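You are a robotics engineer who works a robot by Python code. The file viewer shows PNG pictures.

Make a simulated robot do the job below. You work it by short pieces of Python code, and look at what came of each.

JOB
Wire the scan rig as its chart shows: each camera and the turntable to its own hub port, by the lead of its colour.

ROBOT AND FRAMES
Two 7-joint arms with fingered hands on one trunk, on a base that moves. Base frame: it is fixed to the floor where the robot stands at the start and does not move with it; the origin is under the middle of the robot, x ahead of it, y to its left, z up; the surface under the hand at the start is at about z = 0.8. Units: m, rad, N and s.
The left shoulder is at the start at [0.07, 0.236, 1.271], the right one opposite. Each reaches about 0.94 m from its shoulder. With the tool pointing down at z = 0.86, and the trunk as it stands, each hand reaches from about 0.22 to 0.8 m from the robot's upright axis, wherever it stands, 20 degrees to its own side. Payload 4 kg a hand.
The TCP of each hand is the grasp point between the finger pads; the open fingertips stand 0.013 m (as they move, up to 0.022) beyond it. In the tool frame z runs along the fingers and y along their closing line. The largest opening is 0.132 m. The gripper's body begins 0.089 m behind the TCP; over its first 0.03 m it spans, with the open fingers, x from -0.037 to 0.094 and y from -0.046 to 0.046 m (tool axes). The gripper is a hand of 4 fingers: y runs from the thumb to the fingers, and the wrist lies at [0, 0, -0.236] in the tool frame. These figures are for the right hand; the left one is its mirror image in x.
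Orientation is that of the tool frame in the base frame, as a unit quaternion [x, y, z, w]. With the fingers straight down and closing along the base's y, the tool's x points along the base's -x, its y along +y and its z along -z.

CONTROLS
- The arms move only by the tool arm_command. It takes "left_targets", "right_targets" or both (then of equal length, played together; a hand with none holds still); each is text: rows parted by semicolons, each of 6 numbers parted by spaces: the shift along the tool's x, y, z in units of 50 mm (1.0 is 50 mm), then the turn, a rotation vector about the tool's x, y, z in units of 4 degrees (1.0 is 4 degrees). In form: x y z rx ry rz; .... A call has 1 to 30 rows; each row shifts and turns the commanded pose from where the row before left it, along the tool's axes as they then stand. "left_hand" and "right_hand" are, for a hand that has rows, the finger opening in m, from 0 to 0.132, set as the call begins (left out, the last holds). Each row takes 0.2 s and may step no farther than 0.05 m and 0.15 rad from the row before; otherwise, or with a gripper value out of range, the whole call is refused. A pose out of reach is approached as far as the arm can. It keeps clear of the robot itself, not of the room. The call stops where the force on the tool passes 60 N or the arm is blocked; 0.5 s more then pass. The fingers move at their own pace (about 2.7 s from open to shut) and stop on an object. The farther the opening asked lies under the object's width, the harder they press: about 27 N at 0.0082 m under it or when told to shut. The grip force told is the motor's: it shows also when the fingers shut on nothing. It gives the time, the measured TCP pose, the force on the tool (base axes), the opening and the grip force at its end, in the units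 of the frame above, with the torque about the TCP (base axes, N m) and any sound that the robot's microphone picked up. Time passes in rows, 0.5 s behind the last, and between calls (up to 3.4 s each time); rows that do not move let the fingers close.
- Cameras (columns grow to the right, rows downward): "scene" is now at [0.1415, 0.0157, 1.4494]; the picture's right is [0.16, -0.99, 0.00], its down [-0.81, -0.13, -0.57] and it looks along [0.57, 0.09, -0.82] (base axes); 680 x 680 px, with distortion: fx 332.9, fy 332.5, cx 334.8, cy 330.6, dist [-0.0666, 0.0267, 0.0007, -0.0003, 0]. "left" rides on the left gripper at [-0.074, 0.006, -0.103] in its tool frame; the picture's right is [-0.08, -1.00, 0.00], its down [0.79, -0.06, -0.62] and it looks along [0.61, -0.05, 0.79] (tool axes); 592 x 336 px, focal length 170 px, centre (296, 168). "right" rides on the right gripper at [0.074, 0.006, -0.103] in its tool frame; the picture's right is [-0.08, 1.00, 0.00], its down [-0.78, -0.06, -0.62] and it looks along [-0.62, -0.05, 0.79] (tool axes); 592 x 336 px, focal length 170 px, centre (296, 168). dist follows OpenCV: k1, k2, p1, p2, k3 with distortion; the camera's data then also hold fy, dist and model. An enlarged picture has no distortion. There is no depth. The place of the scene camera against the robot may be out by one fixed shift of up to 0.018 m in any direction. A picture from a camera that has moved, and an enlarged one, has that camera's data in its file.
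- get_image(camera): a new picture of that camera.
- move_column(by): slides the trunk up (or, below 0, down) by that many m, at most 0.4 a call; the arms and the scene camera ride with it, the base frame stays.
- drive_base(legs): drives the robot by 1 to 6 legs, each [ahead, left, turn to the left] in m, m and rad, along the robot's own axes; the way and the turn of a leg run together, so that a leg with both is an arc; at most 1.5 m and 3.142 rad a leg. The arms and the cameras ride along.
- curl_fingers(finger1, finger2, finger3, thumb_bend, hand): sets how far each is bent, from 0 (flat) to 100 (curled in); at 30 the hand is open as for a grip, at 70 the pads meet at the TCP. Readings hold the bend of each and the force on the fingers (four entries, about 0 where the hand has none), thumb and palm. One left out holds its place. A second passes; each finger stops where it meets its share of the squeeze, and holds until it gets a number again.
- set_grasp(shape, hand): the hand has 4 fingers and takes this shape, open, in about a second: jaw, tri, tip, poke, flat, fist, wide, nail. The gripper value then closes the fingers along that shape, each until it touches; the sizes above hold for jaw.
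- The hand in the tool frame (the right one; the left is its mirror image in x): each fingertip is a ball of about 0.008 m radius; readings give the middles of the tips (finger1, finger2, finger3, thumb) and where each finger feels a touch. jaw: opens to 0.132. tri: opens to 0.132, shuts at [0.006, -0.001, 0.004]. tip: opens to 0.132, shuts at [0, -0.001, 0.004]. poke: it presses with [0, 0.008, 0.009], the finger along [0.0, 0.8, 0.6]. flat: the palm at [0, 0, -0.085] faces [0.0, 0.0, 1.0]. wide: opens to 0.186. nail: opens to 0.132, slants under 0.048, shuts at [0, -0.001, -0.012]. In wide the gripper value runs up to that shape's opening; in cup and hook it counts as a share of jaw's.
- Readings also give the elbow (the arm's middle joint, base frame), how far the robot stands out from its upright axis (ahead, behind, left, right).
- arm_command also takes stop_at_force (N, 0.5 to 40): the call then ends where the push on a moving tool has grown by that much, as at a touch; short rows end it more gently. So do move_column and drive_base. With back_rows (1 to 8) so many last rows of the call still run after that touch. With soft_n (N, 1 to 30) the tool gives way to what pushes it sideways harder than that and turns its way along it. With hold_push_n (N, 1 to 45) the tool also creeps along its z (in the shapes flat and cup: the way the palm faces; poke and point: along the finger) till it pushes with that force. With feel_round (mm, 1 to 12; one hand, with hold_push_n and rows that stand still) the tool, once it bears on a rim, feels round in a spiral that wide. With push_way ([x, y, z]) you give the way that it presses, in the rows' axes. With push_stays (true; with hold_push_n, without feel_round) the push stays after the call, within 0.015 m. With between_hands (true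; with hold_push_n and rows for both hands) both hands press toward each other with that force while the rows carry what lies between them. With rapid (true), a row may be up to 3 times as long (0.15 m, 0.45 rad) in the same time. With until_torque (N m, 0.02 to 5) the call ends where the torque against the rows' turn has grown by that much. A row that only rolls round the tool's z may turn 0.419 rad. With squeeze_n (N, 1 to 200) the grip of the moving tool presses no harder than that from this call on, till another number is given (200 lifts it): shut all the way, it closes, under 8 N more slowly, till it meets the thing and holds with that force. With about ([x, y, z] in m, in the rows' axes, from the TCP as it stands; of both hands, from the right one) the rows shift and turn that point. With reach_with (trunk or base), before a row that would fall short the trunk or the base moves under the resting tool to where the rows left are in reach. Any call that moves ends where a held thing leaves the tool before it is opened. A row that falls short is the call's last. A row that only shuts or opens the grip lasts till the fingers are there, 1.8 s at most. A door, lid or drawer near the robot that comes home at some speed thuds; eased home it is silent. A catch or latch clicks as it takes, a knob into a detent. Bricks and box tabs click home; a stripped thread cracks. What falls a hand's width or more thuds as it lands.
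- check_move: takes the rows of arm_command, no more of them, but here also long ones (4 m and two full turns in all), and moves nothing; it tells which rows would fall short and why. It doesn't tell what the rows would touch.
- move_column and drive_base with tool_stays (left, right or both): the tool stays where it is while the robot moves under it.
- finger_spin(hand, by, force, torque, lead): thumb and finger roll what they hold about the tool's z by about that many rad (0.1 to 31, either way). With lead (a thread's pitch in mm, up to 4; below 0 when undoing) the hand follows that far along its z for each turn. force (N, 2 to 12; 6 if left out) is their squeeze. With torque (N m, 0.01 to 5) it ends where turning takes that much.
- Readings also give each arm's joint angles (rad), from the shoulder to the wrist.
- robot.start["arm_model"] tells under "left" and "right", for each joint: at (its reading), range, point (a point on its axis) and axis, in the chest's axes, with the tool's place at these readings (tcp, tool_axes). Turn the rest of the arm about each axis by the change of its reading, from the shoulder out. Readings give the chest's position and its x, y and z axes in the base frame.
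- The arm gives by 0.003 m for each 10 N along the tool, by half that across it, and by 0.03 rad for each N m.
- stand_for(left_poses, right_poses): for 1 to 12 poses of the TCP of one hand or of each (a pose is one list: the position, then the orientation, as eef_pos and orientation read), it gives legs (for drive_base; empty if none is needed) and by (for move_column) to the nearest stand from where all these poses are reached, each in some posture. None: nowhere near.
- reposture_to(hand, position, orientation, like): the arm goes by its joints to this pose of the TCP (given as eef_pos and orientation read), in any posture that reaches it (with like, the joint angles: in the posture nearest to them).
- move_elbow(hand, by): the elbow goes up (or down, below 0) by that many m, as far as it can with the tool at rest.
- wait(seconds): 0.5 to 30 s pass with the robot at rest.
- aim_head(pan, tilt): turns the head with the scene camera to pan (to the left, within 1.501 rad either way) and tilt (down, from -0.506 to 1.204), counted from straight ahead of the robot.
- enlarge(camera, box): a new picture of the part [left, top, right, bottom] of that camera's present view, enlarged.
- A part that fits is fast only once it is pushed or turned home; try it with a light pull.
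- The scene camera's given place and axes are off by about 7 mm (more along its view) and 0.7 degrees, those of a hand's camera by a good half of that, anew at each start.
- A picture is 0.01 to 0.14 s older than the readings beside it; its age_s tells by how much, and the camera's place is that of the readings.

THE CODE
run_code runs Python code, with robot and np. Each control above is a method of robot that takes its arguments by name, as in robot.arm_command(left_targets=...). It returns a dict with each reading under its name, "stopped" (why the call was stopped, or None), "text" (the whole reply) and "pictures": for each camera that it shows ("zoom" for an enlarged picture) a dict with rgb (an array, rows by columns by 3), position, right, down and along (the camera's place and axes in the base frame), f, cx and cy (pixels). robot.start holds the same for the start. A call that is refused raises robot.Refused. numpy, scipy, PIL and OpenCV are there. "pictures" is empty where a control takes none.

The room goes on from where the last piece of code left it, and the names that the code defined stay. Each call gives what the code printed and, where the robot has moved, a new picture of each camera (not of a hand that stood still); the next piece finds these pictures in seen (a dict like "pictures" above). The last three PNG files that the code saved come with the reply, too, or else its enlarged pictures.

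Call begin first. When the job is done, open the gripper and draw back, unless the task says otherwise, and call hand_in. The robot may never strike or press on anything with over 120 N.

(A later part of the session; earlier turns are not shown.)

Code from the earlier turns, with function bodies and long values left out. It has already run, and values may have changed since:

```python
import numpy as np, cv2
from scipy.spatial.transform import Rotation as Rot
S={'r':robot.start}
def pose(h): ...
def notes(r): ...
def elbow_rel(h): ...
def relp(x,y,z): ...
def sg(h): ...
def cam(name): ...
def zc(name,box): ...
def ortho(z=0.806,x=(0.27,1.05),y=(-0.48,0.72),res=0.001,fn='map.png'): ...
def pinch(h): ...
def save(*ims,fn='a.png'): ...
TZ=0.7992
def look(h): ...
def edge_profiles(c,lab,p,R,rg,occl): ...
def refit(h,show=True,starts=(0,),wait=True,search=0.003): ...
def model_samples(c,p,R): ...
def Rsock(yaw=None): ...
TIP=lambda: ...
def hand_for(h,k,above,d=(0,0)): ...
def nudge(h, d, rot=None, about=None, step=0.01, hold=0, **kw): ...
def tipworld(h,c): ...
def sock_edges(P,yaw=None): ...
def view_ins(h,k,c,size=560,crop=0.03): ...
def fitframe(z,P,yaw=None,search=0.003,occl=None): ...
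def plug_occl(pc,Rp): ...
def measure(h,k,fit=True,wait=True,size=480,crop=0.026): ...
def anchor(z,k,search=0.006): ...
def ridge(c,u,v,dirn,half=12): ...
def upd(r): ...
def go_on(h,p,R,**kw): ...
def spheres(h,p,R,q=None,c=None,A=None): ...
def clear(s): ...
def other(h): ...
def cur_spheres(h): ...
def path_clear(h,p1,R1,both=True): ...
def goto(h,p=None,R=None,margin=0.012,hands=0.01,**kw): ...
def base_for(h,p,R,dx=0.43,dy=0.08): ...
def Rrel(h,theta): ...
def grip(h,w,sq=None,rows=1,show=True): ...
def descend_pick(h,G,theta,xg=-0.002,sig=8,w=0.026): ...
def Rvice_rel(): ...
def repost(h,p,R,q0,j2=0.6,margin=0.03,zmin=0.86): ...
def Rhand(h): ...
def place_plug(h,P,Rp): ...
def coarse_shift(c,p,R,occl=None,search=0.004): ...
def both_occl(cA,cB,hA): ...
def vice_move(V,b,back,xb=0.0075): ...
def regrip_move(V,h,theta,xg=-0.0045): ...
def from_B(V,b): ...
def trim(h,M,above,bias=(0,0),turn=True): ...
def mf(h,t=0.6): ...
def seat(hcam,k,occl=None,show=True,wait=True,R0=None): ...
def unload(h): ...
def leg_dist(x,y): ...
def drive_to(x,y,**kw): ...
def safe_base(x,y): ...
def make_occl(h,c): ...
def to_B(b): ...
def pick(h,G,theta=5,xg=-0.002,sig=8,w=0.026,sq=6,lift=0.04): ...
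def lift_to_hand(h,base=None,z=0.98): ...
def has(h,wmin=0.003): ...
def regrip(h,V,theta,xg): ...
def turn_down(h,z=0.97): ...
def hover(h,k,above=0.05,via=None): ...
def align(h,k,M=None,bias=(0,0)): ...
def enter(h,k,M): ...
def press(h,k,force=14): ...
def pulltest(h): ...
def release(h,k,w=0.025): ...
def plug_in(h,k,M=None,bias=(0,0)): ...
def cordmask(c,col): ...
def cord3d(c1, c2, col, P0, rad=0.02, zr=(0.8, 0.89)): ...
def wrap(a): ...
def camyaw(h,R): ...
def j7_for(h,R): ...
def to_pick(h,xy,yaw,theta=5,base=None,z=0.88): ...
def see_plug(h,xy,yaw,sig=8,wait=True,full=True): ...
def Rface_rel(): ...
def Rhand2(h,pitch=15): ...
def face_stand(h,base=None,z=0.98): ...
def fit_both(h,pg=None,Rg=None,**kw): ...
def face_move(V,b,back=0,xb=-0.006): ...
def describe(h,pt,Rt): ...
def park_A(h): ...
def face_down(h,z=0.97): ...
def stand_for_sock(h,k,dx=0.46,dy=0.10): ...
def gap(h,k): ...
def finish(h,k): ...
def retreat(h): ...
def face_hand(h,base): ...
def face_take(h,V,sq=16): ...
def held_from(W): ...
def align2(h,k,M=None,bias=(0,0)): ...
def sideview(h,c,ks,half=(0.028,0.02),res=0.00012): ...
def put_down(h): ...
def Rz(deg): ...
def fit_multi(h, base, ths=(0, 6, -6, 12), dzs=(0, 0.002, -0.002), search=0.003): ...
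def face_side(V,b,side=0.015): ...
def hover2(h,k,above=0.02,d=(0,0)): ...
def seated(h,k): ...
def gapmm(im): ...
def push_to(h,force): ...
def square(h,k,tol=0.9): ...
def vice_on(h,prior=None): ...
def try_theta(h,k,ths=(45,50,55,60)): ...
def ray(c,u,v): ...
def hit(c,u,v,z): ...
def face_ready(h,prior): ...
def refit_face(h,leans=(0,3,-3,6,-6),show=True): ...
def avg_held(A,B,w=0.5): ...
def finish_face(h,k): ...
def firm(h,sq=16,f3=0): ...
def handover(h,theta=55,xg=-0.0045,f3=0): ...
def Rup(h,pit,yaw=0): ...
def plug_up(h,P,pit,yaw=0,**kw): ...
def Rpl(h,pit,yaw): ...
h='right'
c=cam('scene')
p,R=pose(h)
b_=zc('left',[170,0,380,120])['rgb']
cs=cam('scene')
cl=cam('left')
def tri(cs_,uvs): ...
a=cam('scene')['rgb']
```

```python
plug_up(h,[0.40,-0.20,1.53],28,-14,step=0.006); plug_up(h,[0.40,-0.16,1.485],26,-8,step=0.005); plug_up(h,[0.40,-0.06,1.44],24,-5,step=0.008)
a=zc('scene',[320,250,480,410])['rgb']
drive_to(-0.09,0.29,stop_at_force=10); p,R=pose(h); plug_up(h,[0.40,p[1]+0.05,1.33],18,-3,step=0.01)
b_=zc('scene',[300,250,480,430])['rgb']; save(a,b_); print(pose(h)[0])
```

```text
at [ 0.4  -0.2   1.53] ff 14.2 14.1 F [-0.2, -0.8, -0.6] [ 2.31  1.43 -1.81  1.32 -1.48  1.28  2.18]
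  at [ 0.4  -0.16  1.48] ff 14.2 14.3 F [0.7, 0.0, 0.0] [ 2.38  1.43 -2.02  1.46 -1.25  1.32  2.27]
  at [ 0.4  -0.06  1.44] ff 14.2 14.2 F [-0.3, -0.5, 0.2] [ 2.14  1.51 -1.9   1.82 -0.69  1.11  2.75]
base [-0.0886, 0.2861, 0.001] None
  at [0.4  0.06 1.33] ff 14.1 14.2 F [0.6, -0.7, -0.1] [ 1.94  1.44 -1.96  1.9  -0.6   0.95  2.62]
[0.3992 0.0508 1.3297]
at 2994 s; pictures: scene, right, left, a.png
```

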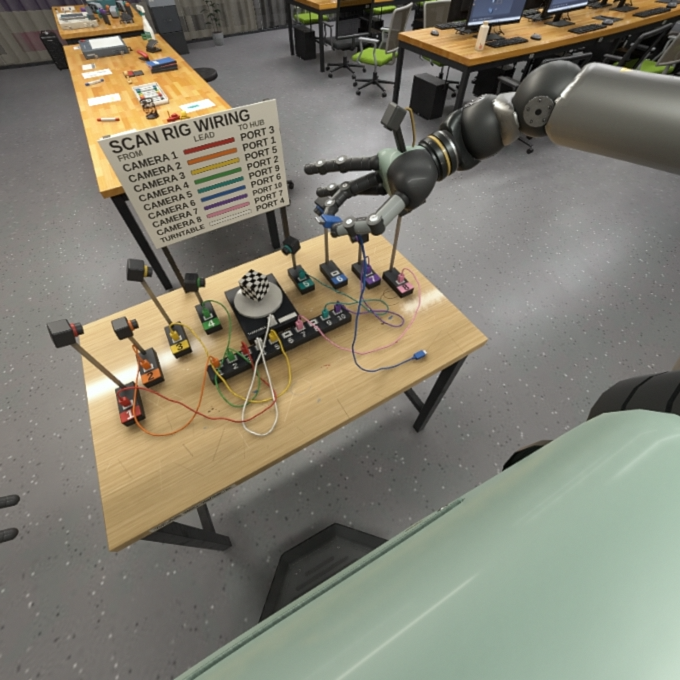

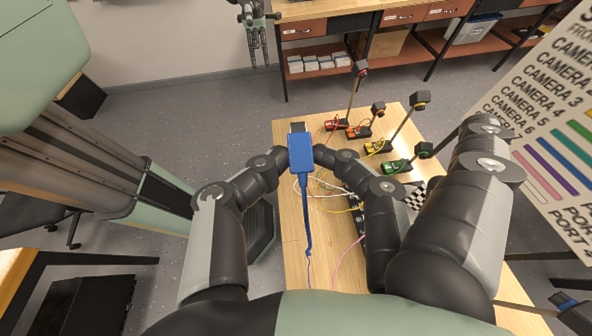

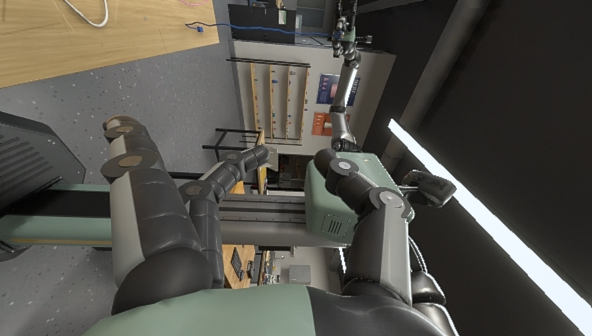

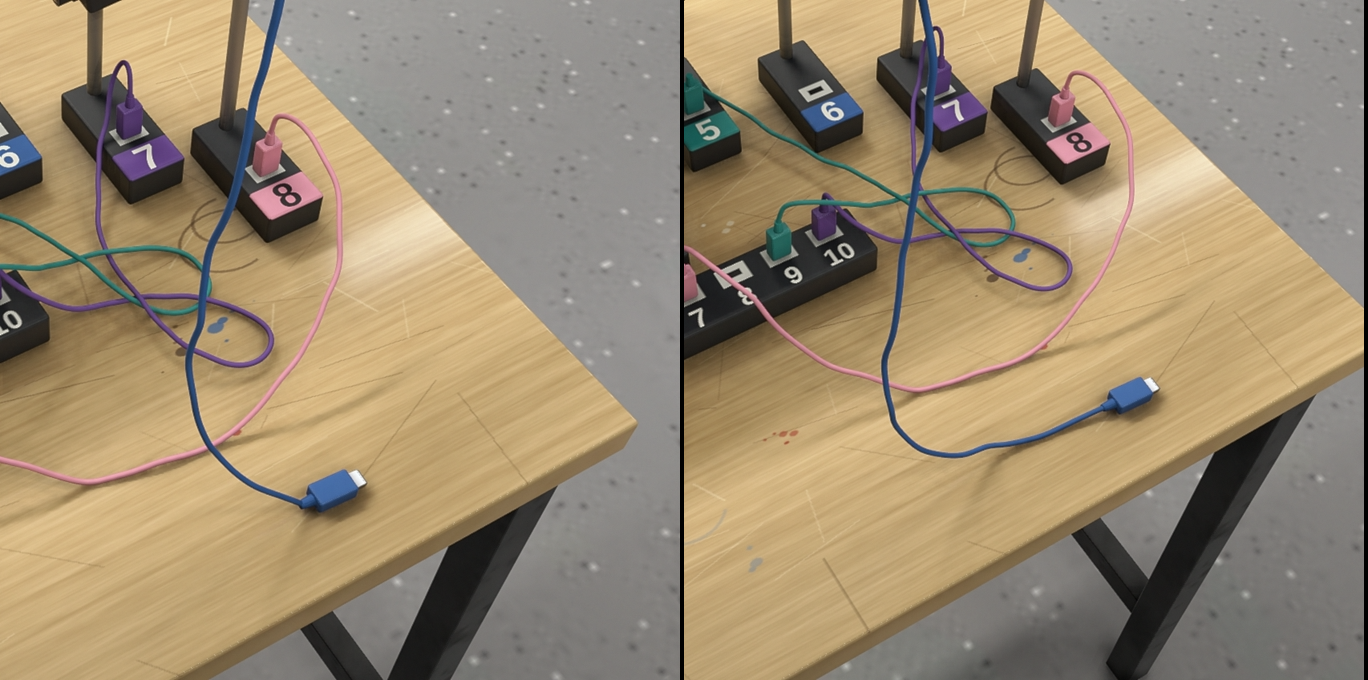

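```python
plug_up(h,[0.41,0.14,1.18],8,0,step=0.012); plug_up(h,[0.42,0.17,1.03],0,0,step=0.015)
upd(robot.aim_head(pan=0.0,tilt=0.96))
drive_to(-0.08,0.18,tool_stays='right')
r=upd(robot.move_column(by=-0.035)); notes(r); print(r['chest position'])
F=refit(h,show=False); i1=F['im']
turn_down(h,z=0.98); F=refit(h,show=False); save(i1,F['im']); print(np.round(S['r'][h+'_joint angles'],2),elbow_rel(h))
ortho(x=(0.2,0.9),y=(-0.5,0.45));
```

```text
at [0.41 0.14 1.18] ff 14.2 14.2 F [0.3, 0.1, 0.2] [ 1.69  1.17 -2.05  1.89 -0.42  0.62  2.53]
  at [0.42 0.17 1.03] ff 14.2 14.2 F [0.7, 0.5, -0.2] [ 1.45  0.9  -2.12  1.69 -0.29  0.46  2.45]
base [-0.0804, 0.1814, -0.005] None
[-0.077, 0.182, 1.4287]
  fit 80/81 0.021  in tool [0.0019 0.0005 0.0051] theta 42.2 skew -2.1 roll 1.9 tips (mm) [[-2.0, -13.5, -1.2], [-2.3, 15.6, 0.4]]
  fit 75/80 0.054  in tool [0.0016 0.0004 0.0062] theta 39.7 skew -2.0 roll 1.6 tips (mm) [[-2.5, -13.5, -0.2], [-2.7, 15.5, 1.6]]
[ 1.56  0.35 -2.43  2.02 -0.47 -1.16  1.25] [ 0.3987  0.3396 -0.0273]
at 3020 s; pictures: scene, right, left, a.png, map.png
```

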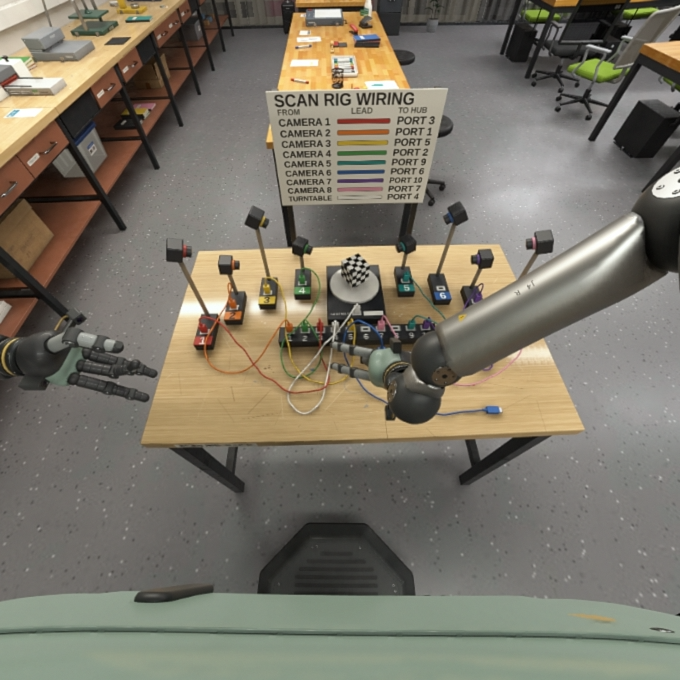

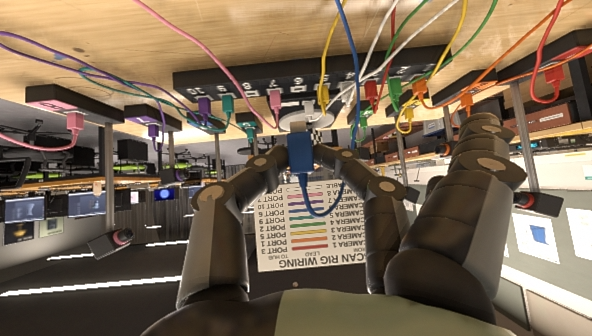

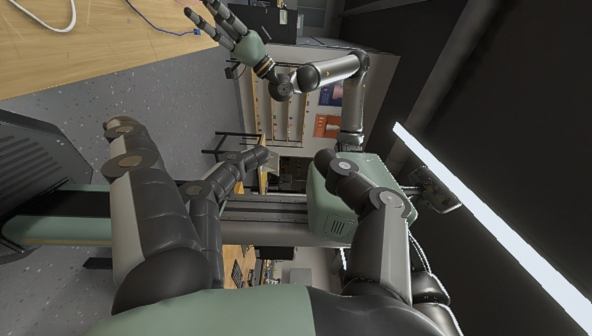

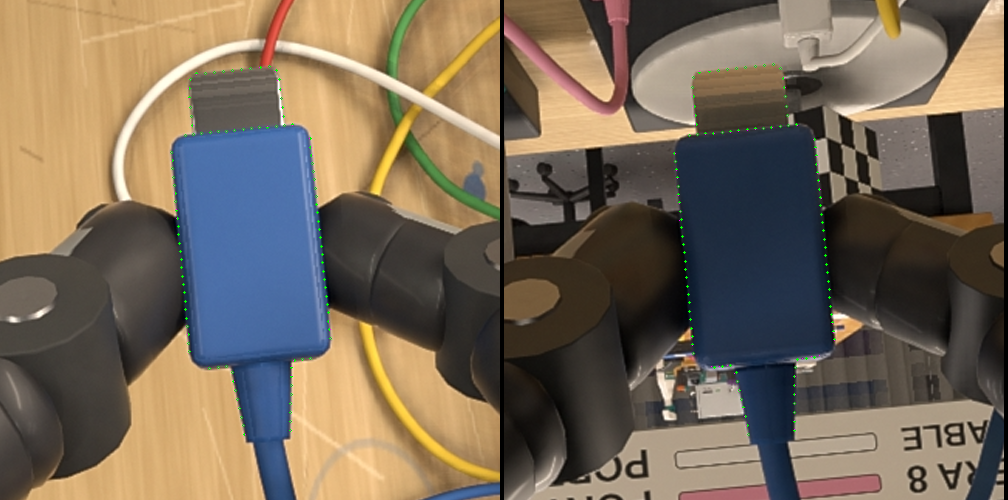

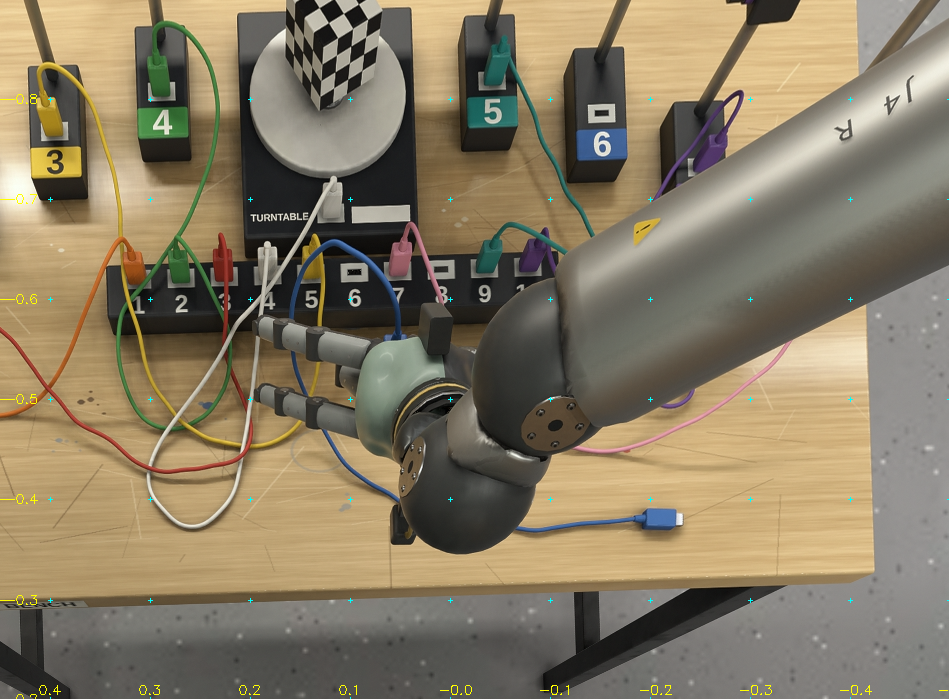

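```python
Rm=Rot.from_euler('z',-sg(h)*np.radians(135))*Rot.from_euler('y',np.radians(35))
goto(h,*place_plug(h,relp(0.50,sg(h)*0.08,0.99),Rm),step=0.02)
plug_up(h,relp(0.48,-0.08,1.0),0,0,step=0.02)
drive_to(-0.10,0.08,tool_stays='right')
to_B('left'); F=refit(h,show=False); print(pinch(h),S['r']['robot x, y, heading'])
plug_up(h,relp(0.48,0,1.0),0,0,step=0.02); save(F['im'])
```

```text
at [0.4 0.1 1. ] ff 13.9 13.9 F [-0.1, -0.1, 0.2] [ 1.1   0.9  -1.52  1.84 -0.78  0.07  2.39]
base [-0.1006, 0.0795, 0.002] None
  fit 76/80 0.019  in tool [0.0022 0.0005 0.0054] theta 40.6 skew -2.3 roll 2.0 tips (mm) [[-2.5, -13.5, -1.1], [-2.6, 15.6, 0.4]]
[0.3988 0.1003 0.9998] [-0.1006, 0.0795, 0.002]
  at [0.38 0.08 1.  ] ff 13.9 13.9 F [0.5, -0.4, -0.6] [ 1.07  0.75 -1.5   1.84 -0.76 -0.05  2.48]
at 3035 s; pictures: scene, right, left, a.png
```

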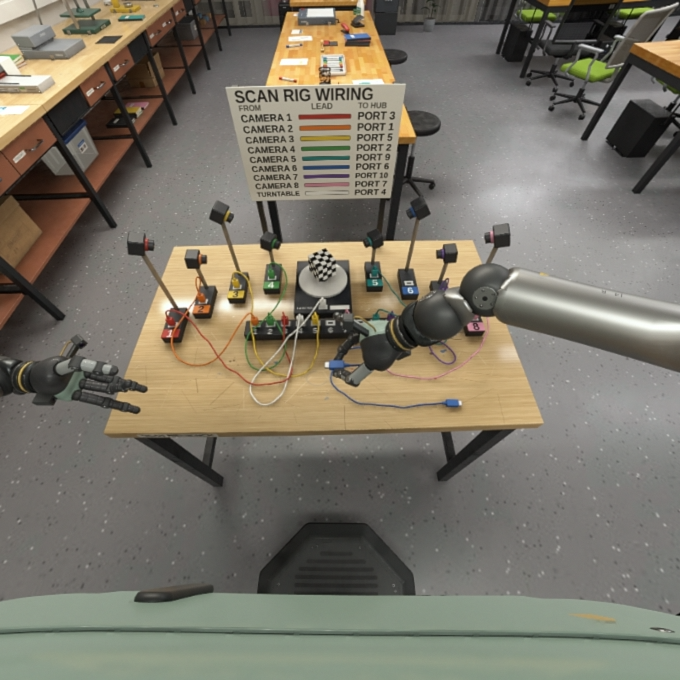

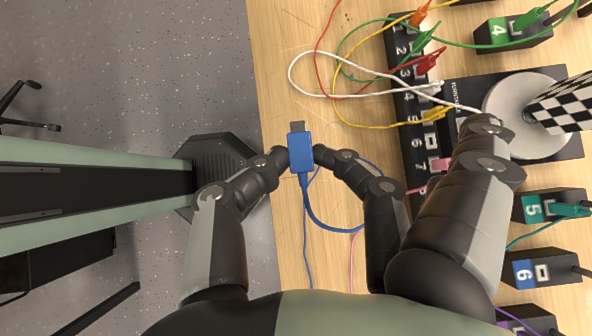

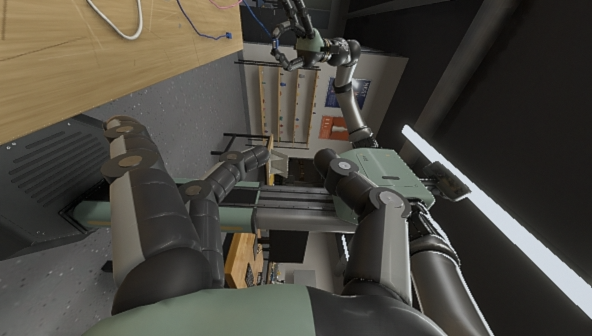

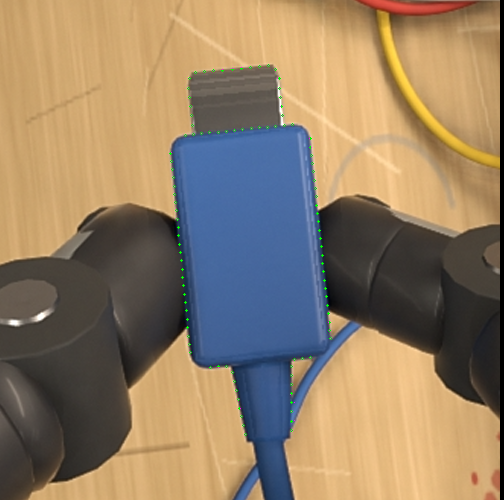

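```python
V=handover(h,theta=54,xg=-0.005); print(np.round(S['r'][h+'_joint angles'],2))
```

```text
127 0 -0.002 [80, 56] [-1.   0.   1.4]  in tool [0.0023 0.0005 0.0053] theta 40.4 skew -2.2 roll 2.0 tips (mm) [[-2.5, -13.5, -1.2], [-2.6, 15.6, 0.3]]
    126 0 0.002 [80, 56] [-1.1 -0.1  1.4]  in tool [0.0023 0.0005 0.0053] theta 40.4 skew -2.2 roll 2.0 tips (mm) [[-2.5, -13.5, -1.2], [-2.6, 15.6, 0.4]]
    126 -7 0 [80, 56] [-1.   0.1  1.4]  in tool [0.0023 0.0005 0.0053] theta 40.4 skew -2.2 roll 2.1 tips (mm) [[-2.5, -13.5, -1.2], [-2.6, 15.6, 0.3]]
    124 0 0 [80, 56] [-1.1 -0.   1.4]  in tool [0.0023 0.0005 0.0053] theta 40.4 skew -2.2 roll 2.0 tips (mm) [[-2.5, -13.5, -1.2], [-2.6, 15.6, 0.4]]
  shift [ 0.6 -2.4  0.5]
  fit 72/77 0.03  in tool [0.0025 0.0008 0.0068] theta 56.1 skew -2.8 roll 1.4 tips (mm) [[-3.9, -14.4, -1.2], [-3.6, 17.0, 0.5]]
  two views 103 [77, 51] 0.04 offset [-0.6 -0.1  0.3]  in tool [0.0027 0.0008 0.0066] theta 56.6 skew -2.9 roll 1.8 tips (mm) [[-3.9, -14.4, -1.4], [-3.5, 17.0, 0.1]]
  bends [27.0, 66.0, 27.0, 66.0]
  two views 101 [77, 48] 0.043 offset [ 0.3 -0.9  0.3]  in tool [0.0026 0.0007 0.0062] theta 56.6 skew -2.4 roll 1.5 tips (mm) [[-4.3, -14.1, -0.6], [-3.3, 16.9, 0.0]]
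  idle [1.0, 66.0, 0.0, 66.0] [0.0, 14.2, 0.1, 0.0, 14.2, 0.1] [[0.0225, 0.1031, -0.0134], [-0.0002, 0.015, 0.0037], [-0.0231, 0.1034, -0.0133], [0.0008, -0.016, 0.0026]]
[ 0.96  0.8  -1.46  1.74 -0.62  0.22  2.33]
at 3066 s; pictures: scene, right, left, b.png, a.png
```

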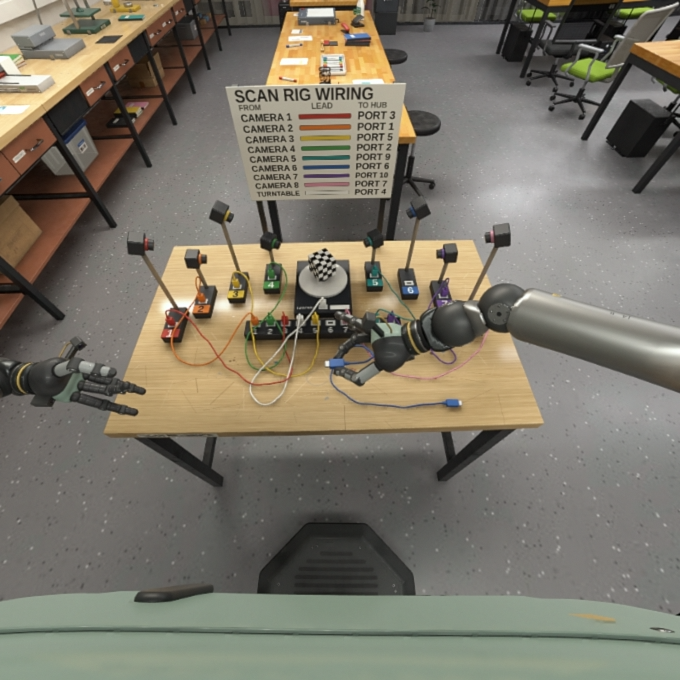

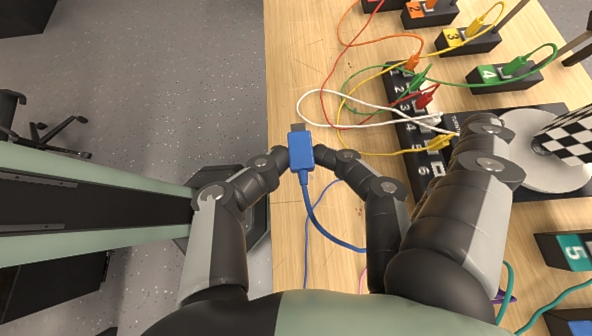

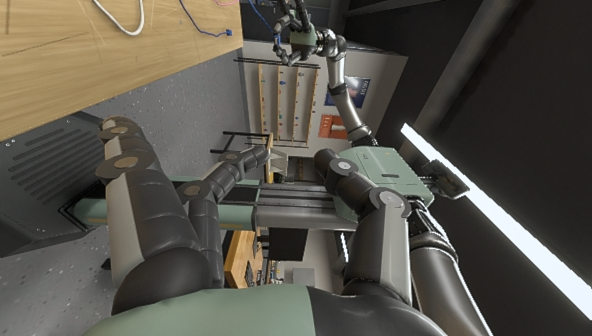

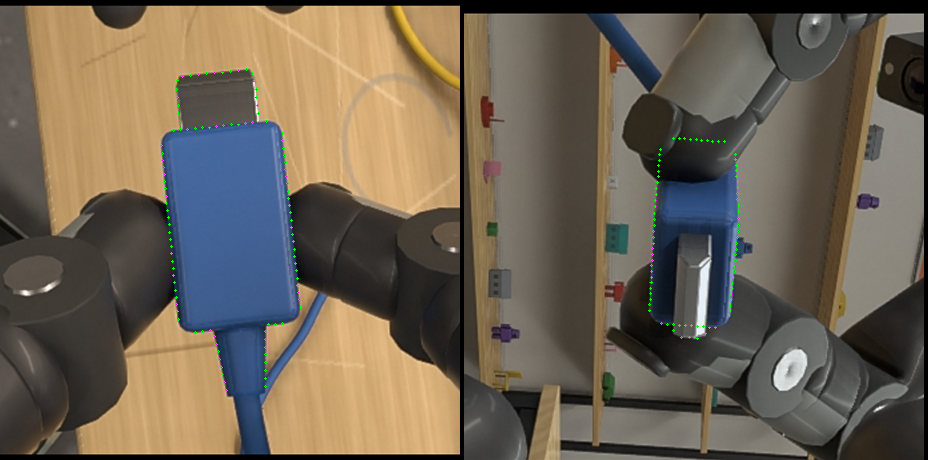

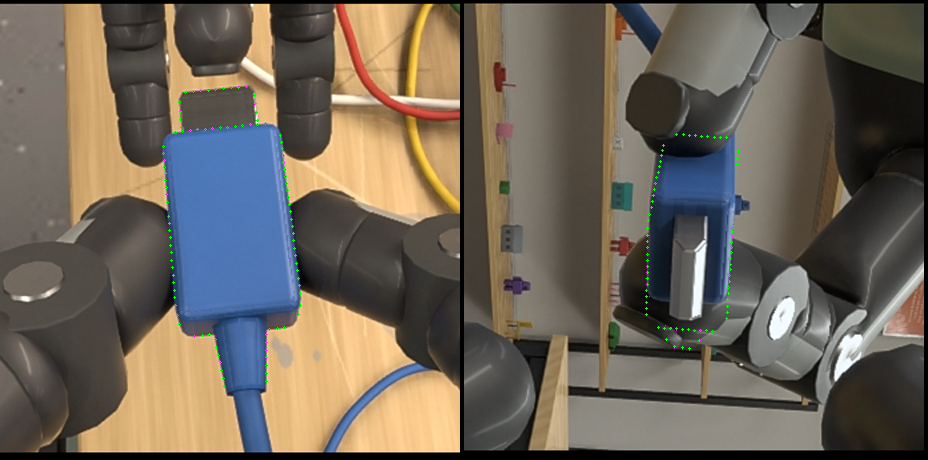

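```python
k='c6'
goto('left',relp(0.33,0.40,1.10))
turn_down(h,z=0.99); F=refit(h,show=False)
b=stand_for_sock(h,k); print(b)
drive_to(-0.02,-0.01,stop_at_force=10); goto(h,*place_plug(h,[0.53,-0.11,0.98],Rsock()),step=0.02); drive_to(*b,stop_at_force=10)
goto(h,*hand_for(h,k,0.075,d=(-0.09,0.015)),step=0.012)
print(np.round(S['r'][h+'_joint angles'],2),elbow_rel(h),clear(cur_spheres(h)))
for ab,d in ((0.05,(-0.05,0.01)),(0.035,(-0.03,0.005)),(0.022,(-0.01,0)),(0.014,(0,0)),(-0.01,(0,0))): print(ab,clear(spheres(h,*hand_for(h,k,ab,d))))
c=look(h); save(cv2.resize(c['rgb'],None,fx=2,fy=2)[::-1,::-1]); save(zc('scene',[260,240,560,500])['rgb'],fn='b.png')
```

```text
fit 76/79 0.024  in tool [0.0021 0.0007 0.0069] theta 52.4 skew -2.2 roll 0.1 tips (mm) [[-4.5, -14.1, 0.2], [-3.5, 16.9, 1.6]]
(np.float64(0.09), np.float64(-0.02))
base [-0.0194, -0.0069, 0.001] None
base [0.0898, -0.0216, -0.002] None
[ 1.42  0.45 -2.18  1.75 -0.57 -0.83  1.05] [ 0.383   0.3666 -0.0675] (np.float64(0.07773441310462187), 'head7', np.int64(5))
0.05 (np.float64(0.043944389943604466), 'head7', np.int64(6))
0.035 (np.float64(0.028653940409706598), 'head7', np.int64(6))
0.022 (np.float64(0.018441291833729938), 'head7', np.int64(6))
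0.014 (np.float64(0.018714816280092424), 'head7', np.int64(6))
-0.01 (np.float64(0.03014320298195939), 'head7', np.int64(7))
at 3084 s; pictures: scene, right, left, a.png, b.png
```

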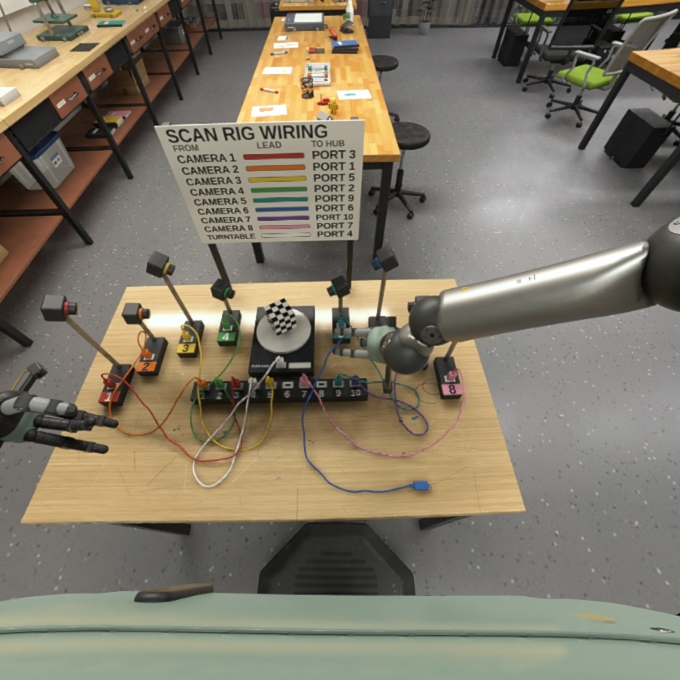

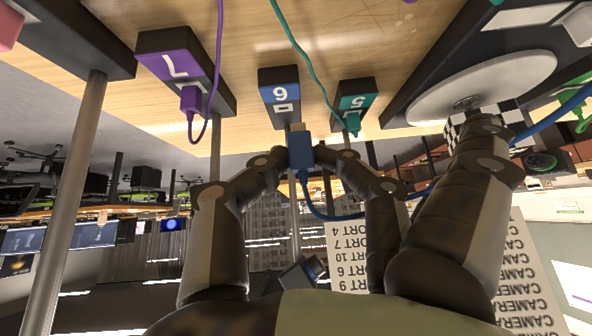

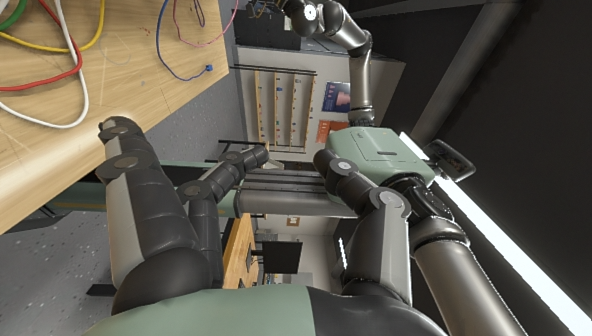

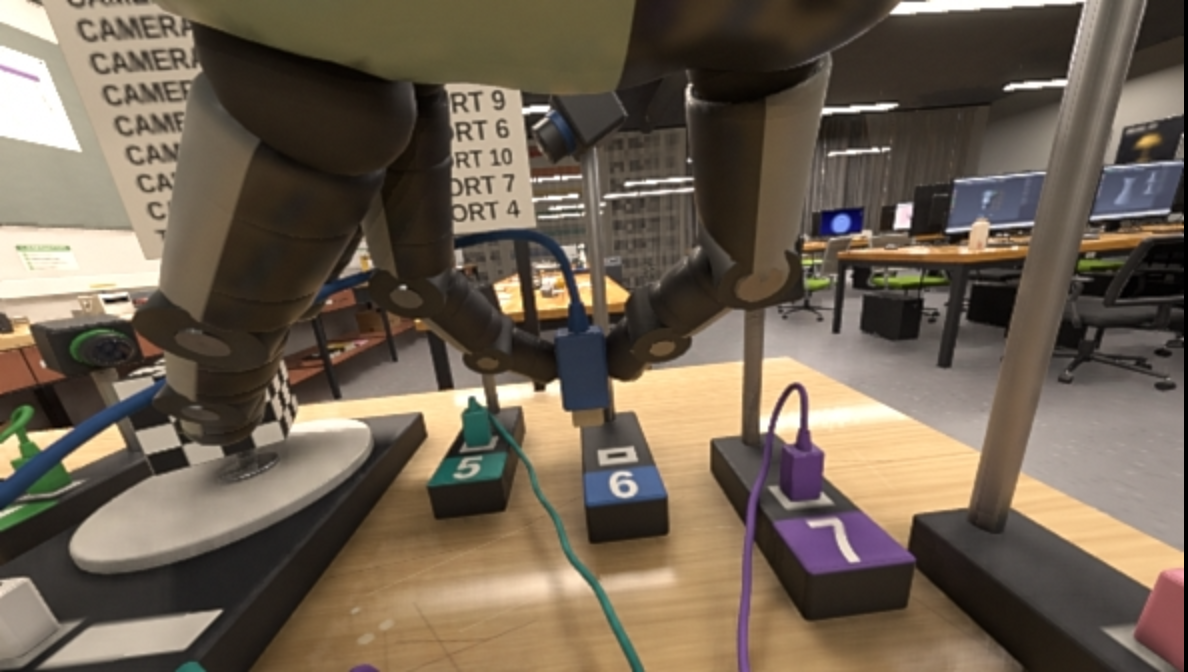

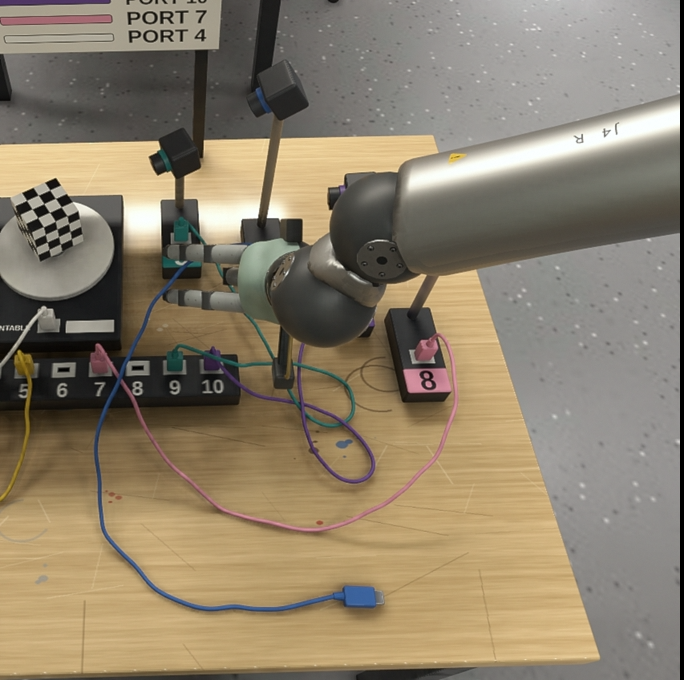

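```python
goto(h,*hand_for(h,k,0.05,d=(-0.05,0.008)),step=0.01); goto(h,*hand_for(h,k,0.032,d=(-0.025,0.004)),step=0.008,margin=0.008); goto(h,*hand_for(h,k,0.018),step=0.006,margin=0.008)
print(mf(h,0.5),S['r'][h+'_finger forces']); c=look(h); save(cv2.resize(c['rgb'],None,fx=2,fy=2)[::-1,::-1],fn='b.png')
M=measure(h,k); save(M['im'])
```

```text
[-0.3  -0.08  0.  ] [0.0, 14.4, 0.0, 0.0, 14.3, 0.1]
  fit 75/77 0.032  in tool [0.0022 0.0007 0.0069] theta 54.6 skew -2.3 roll 0.6 tips (mm) [[-4.5, -14.1, -0.0], [-3.6, 16.9, 1.1]]
  tip-slot mm [ 0.1 -0.5 17.8] turn needed [0.  2.1 0.6] | frame {'n': [18, 0, 18, 18], 'med': 0.025} [ 0.8 -0.2  0. ] F [-0.11, 0.11, -0.03]
at 3091 s; pictures: scene, right, b.png, a.png
```

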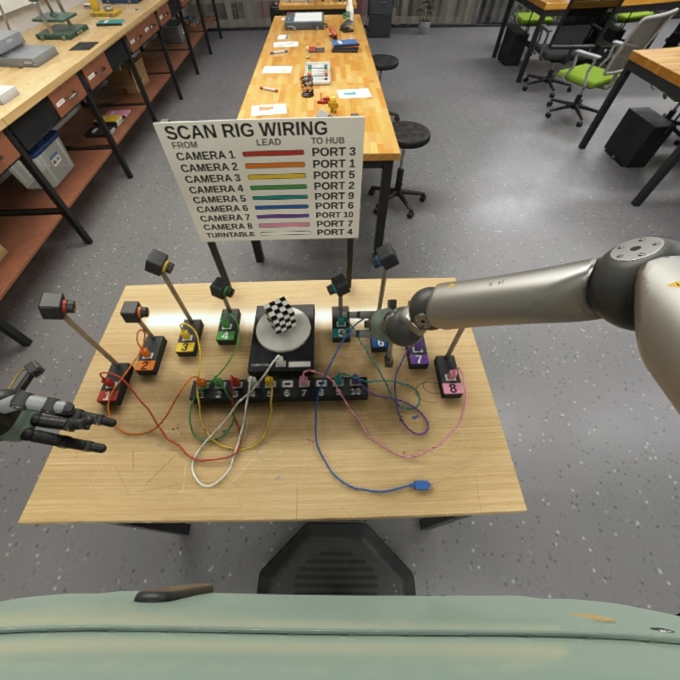

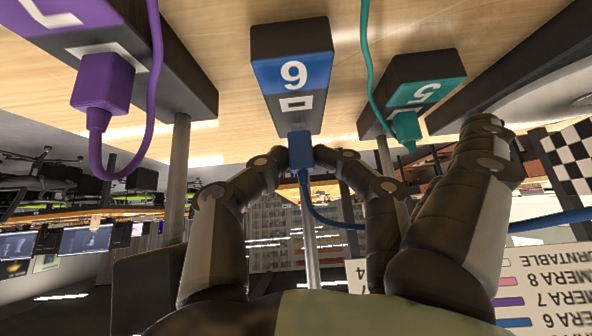

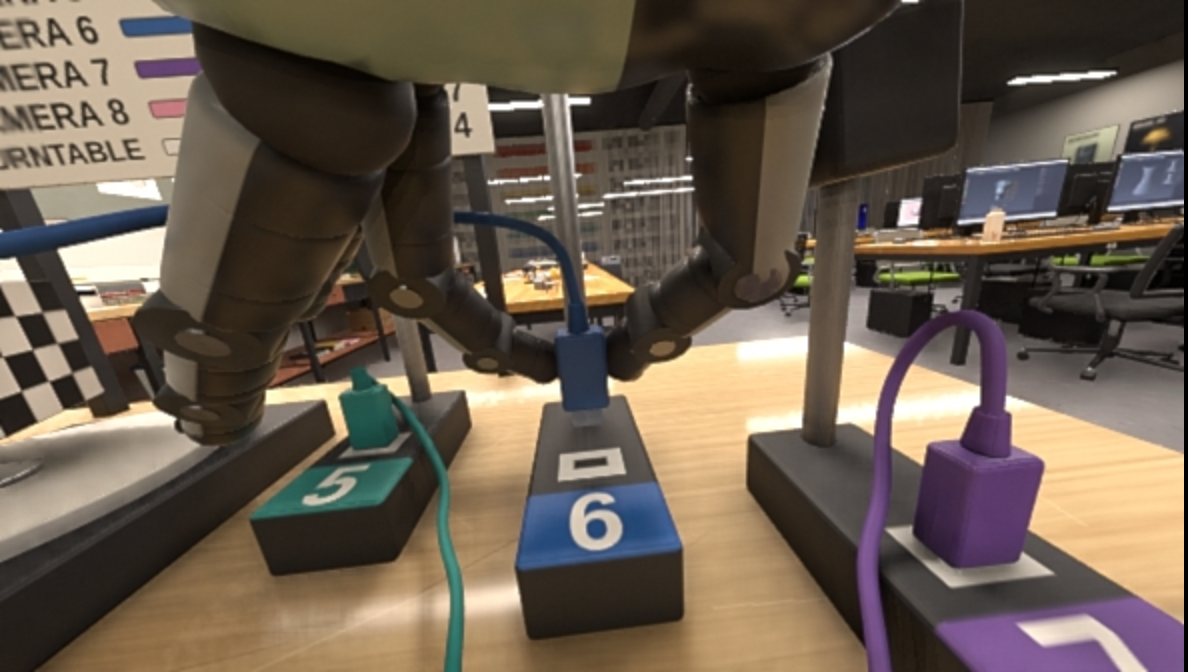

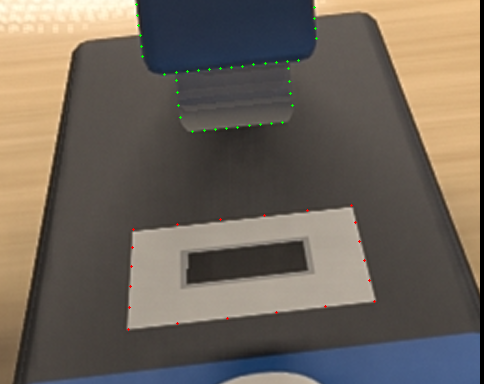

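```python
plug_in(h,k)
```

```text
fit 77/77 0.032  in tool [0.0022 0.0007 0.0069] theta 54.5 skew -2.3 roll 0.6 tips (mm) [[-4.6, -14.1, -0.0], [-3.6, 16.9, 1.1]]
  tip-slot mm [ 0.1 -0.4 17.8] turn needed [0.  2.1 0.6] | frame {'n': [18, 0, 18, 18], 'med': 0.029} [ 0.8 -0.3 -0. ] F [-0.11, -0.19, -0.06]
  fit 76/77 0.027  in tool [0.0021 0.0007 0.007 ] theta 54.4 skew -2.3 roll 0.6 tips (mm) [[-4.6, -14.1, 0.2], [-3.7, 16.9, 1.3]]
  tip-slot mm [-0.1 -0.8 10.3] turn needed [0.1 0.6 0.5] | frame {'n': [18, 3, 18, 18], 'med': 0.037} [ 1.  -0.2 -0.6] F [0.52, -0.49, 0.25]
  fit 71/75 0.054  in tool [0.0026 0.0007 0.0066] theta 59.2 skew -2.3 roll 0.6 tips (mm) [[-4.5, -14.1, -0.8], [-3.6, 16.9, 0.3]]
  tip-slot mm [1.2 0.2 2.4] turn needed [-0.1  4.6  0.2] | frame {'n': [18, 0, 18, 18], 'med': 0.015} [-0.3  0.5 -0.1] F [0.34, -0.09, -0.03]
  fit 69/75 0.057  in tool [0.0027 0.0008 0.0066] theta 58.7 skew -2.4 roll 1.0 tips (mm) [[-4.5, -14.0, -0.7], [-3.7, 17.0, 0.2]]
  tip-slot mm [0.2 0.  2.5] turn needed [-0.1  4.2  0.6] | frame {'n': [18, 0, 18, 18], 'med': 0.017} [-0.  -0.7 -0.4] F [0.28, -0.08, -0.03]
  tip-slot mm [ 0.5  0.5 -2.7] turn needed [0.  4.2 0.6] | frame {'n': [18, 0, 18, 18], 'med': 0.013} [ 0.5 -0.7  0.1] F [0.42, -0.33, 0.8]
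  tip-slot mm [  2.4   0.7 -10.6] turn needed [-0.1  4.7  0.7] | frame {'n': [18, 1, 18, 7], 'med': 0.022} [-0.6 -0.2 -0.9] F [0.73, -1.85, 12.55]
  pull [-1.    0.58 -2.39]
  tip-slot mm [  2.8   0.7 -10.6] turn needed [-0.1  4.5  0.7] | frame {'n': [18, 1, 18, 9], 'med': 0.021} [ 0.7 -0.3 -0.3] F [-1.51, -1.35, 10.58]
at 3127 s; pictures: scene, right, a.png
```

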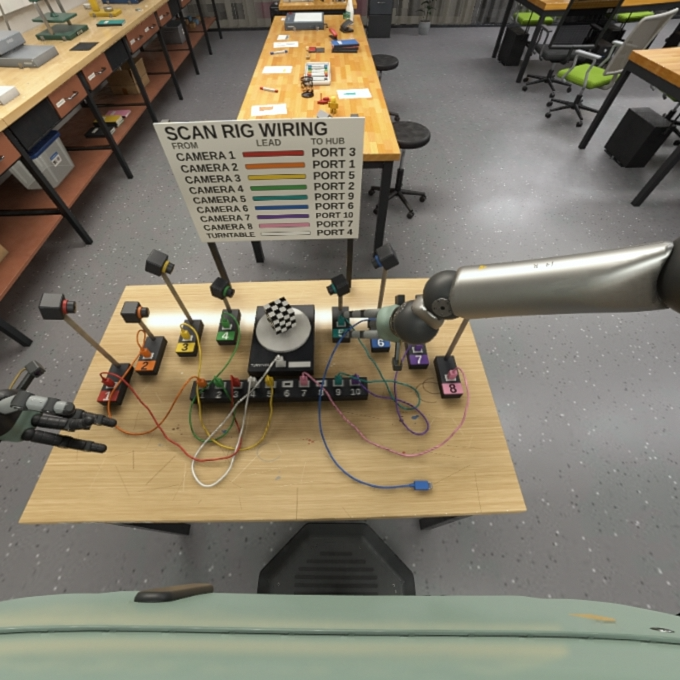

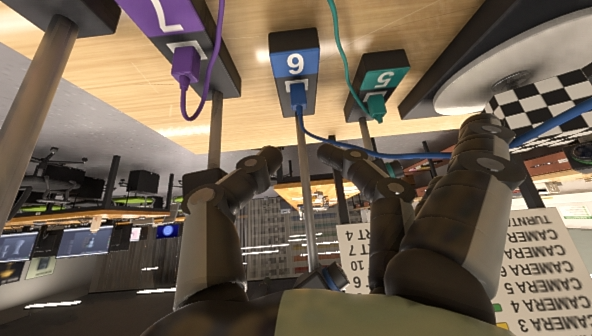

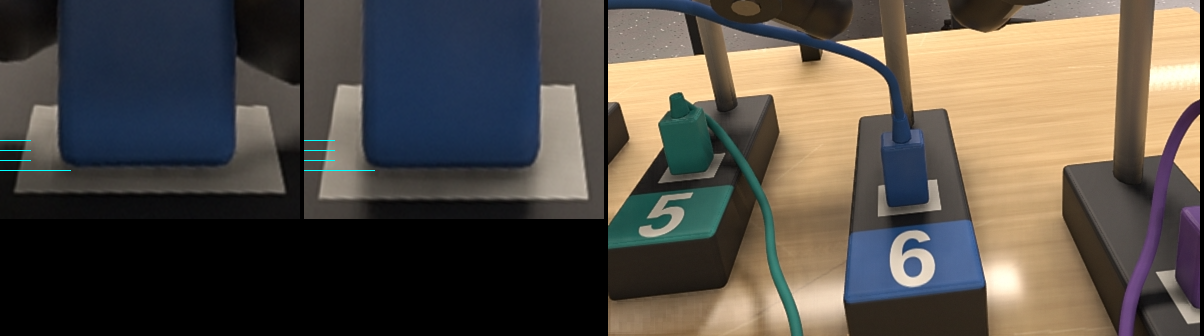

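```python
p,R=pose(h); print(p)
r=goto(h,p+[-0.02,-0.005,0.05],R,step=0.012,stop_at_force=3,margin=0.006); print(r['stopped'])
c=look(h); i1=c['rgb'][::-1,::-1]
r=goto(h,[0.62,-0.17,1.02],R,step=0.015,stop_at_force=3,margin=0.006); print(r['stopped']); save(i1)
```

```text
[ 0.7168 -0.1479  0.9398]
None
None
at 3134 s; pictures: scene, right, a.png
```

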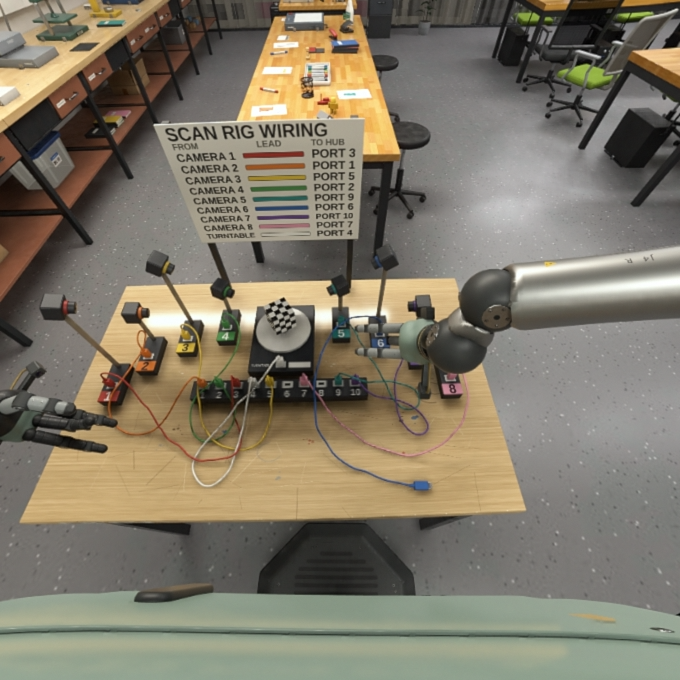

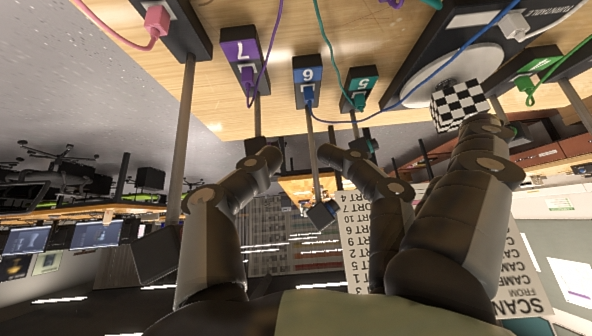

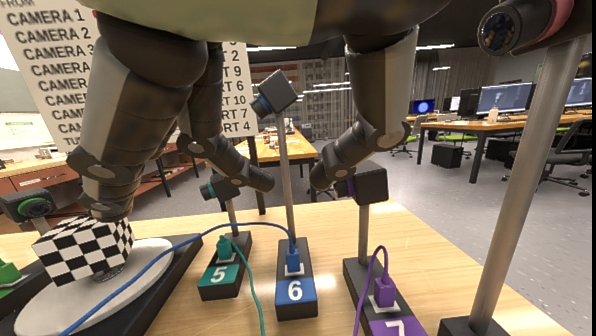

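```python
goto(h,[0.54,-0.15,1.04],R); drive_to(-0.08,-0.05,stop_at_force=10)
to_B('left')
ortho(x=(0.25,0.7),y=(-0.45,0.25));
to_pick(h,(0.383,-0.21),np.radians(-90))
c=look(h); save(cv2.resize(c['rgb'],None,fx=2,fy=2))
```

```text
base [-0.0815, -0.054, 0.002] None
  q [ 1.45  0.41 -2.18  1.66 -1.   -0.2  -0.32] elbow [ 0.3892  0.3517 -0.0539]
at 3148 s; pictures: scene, right, left, map.png, a.png
```

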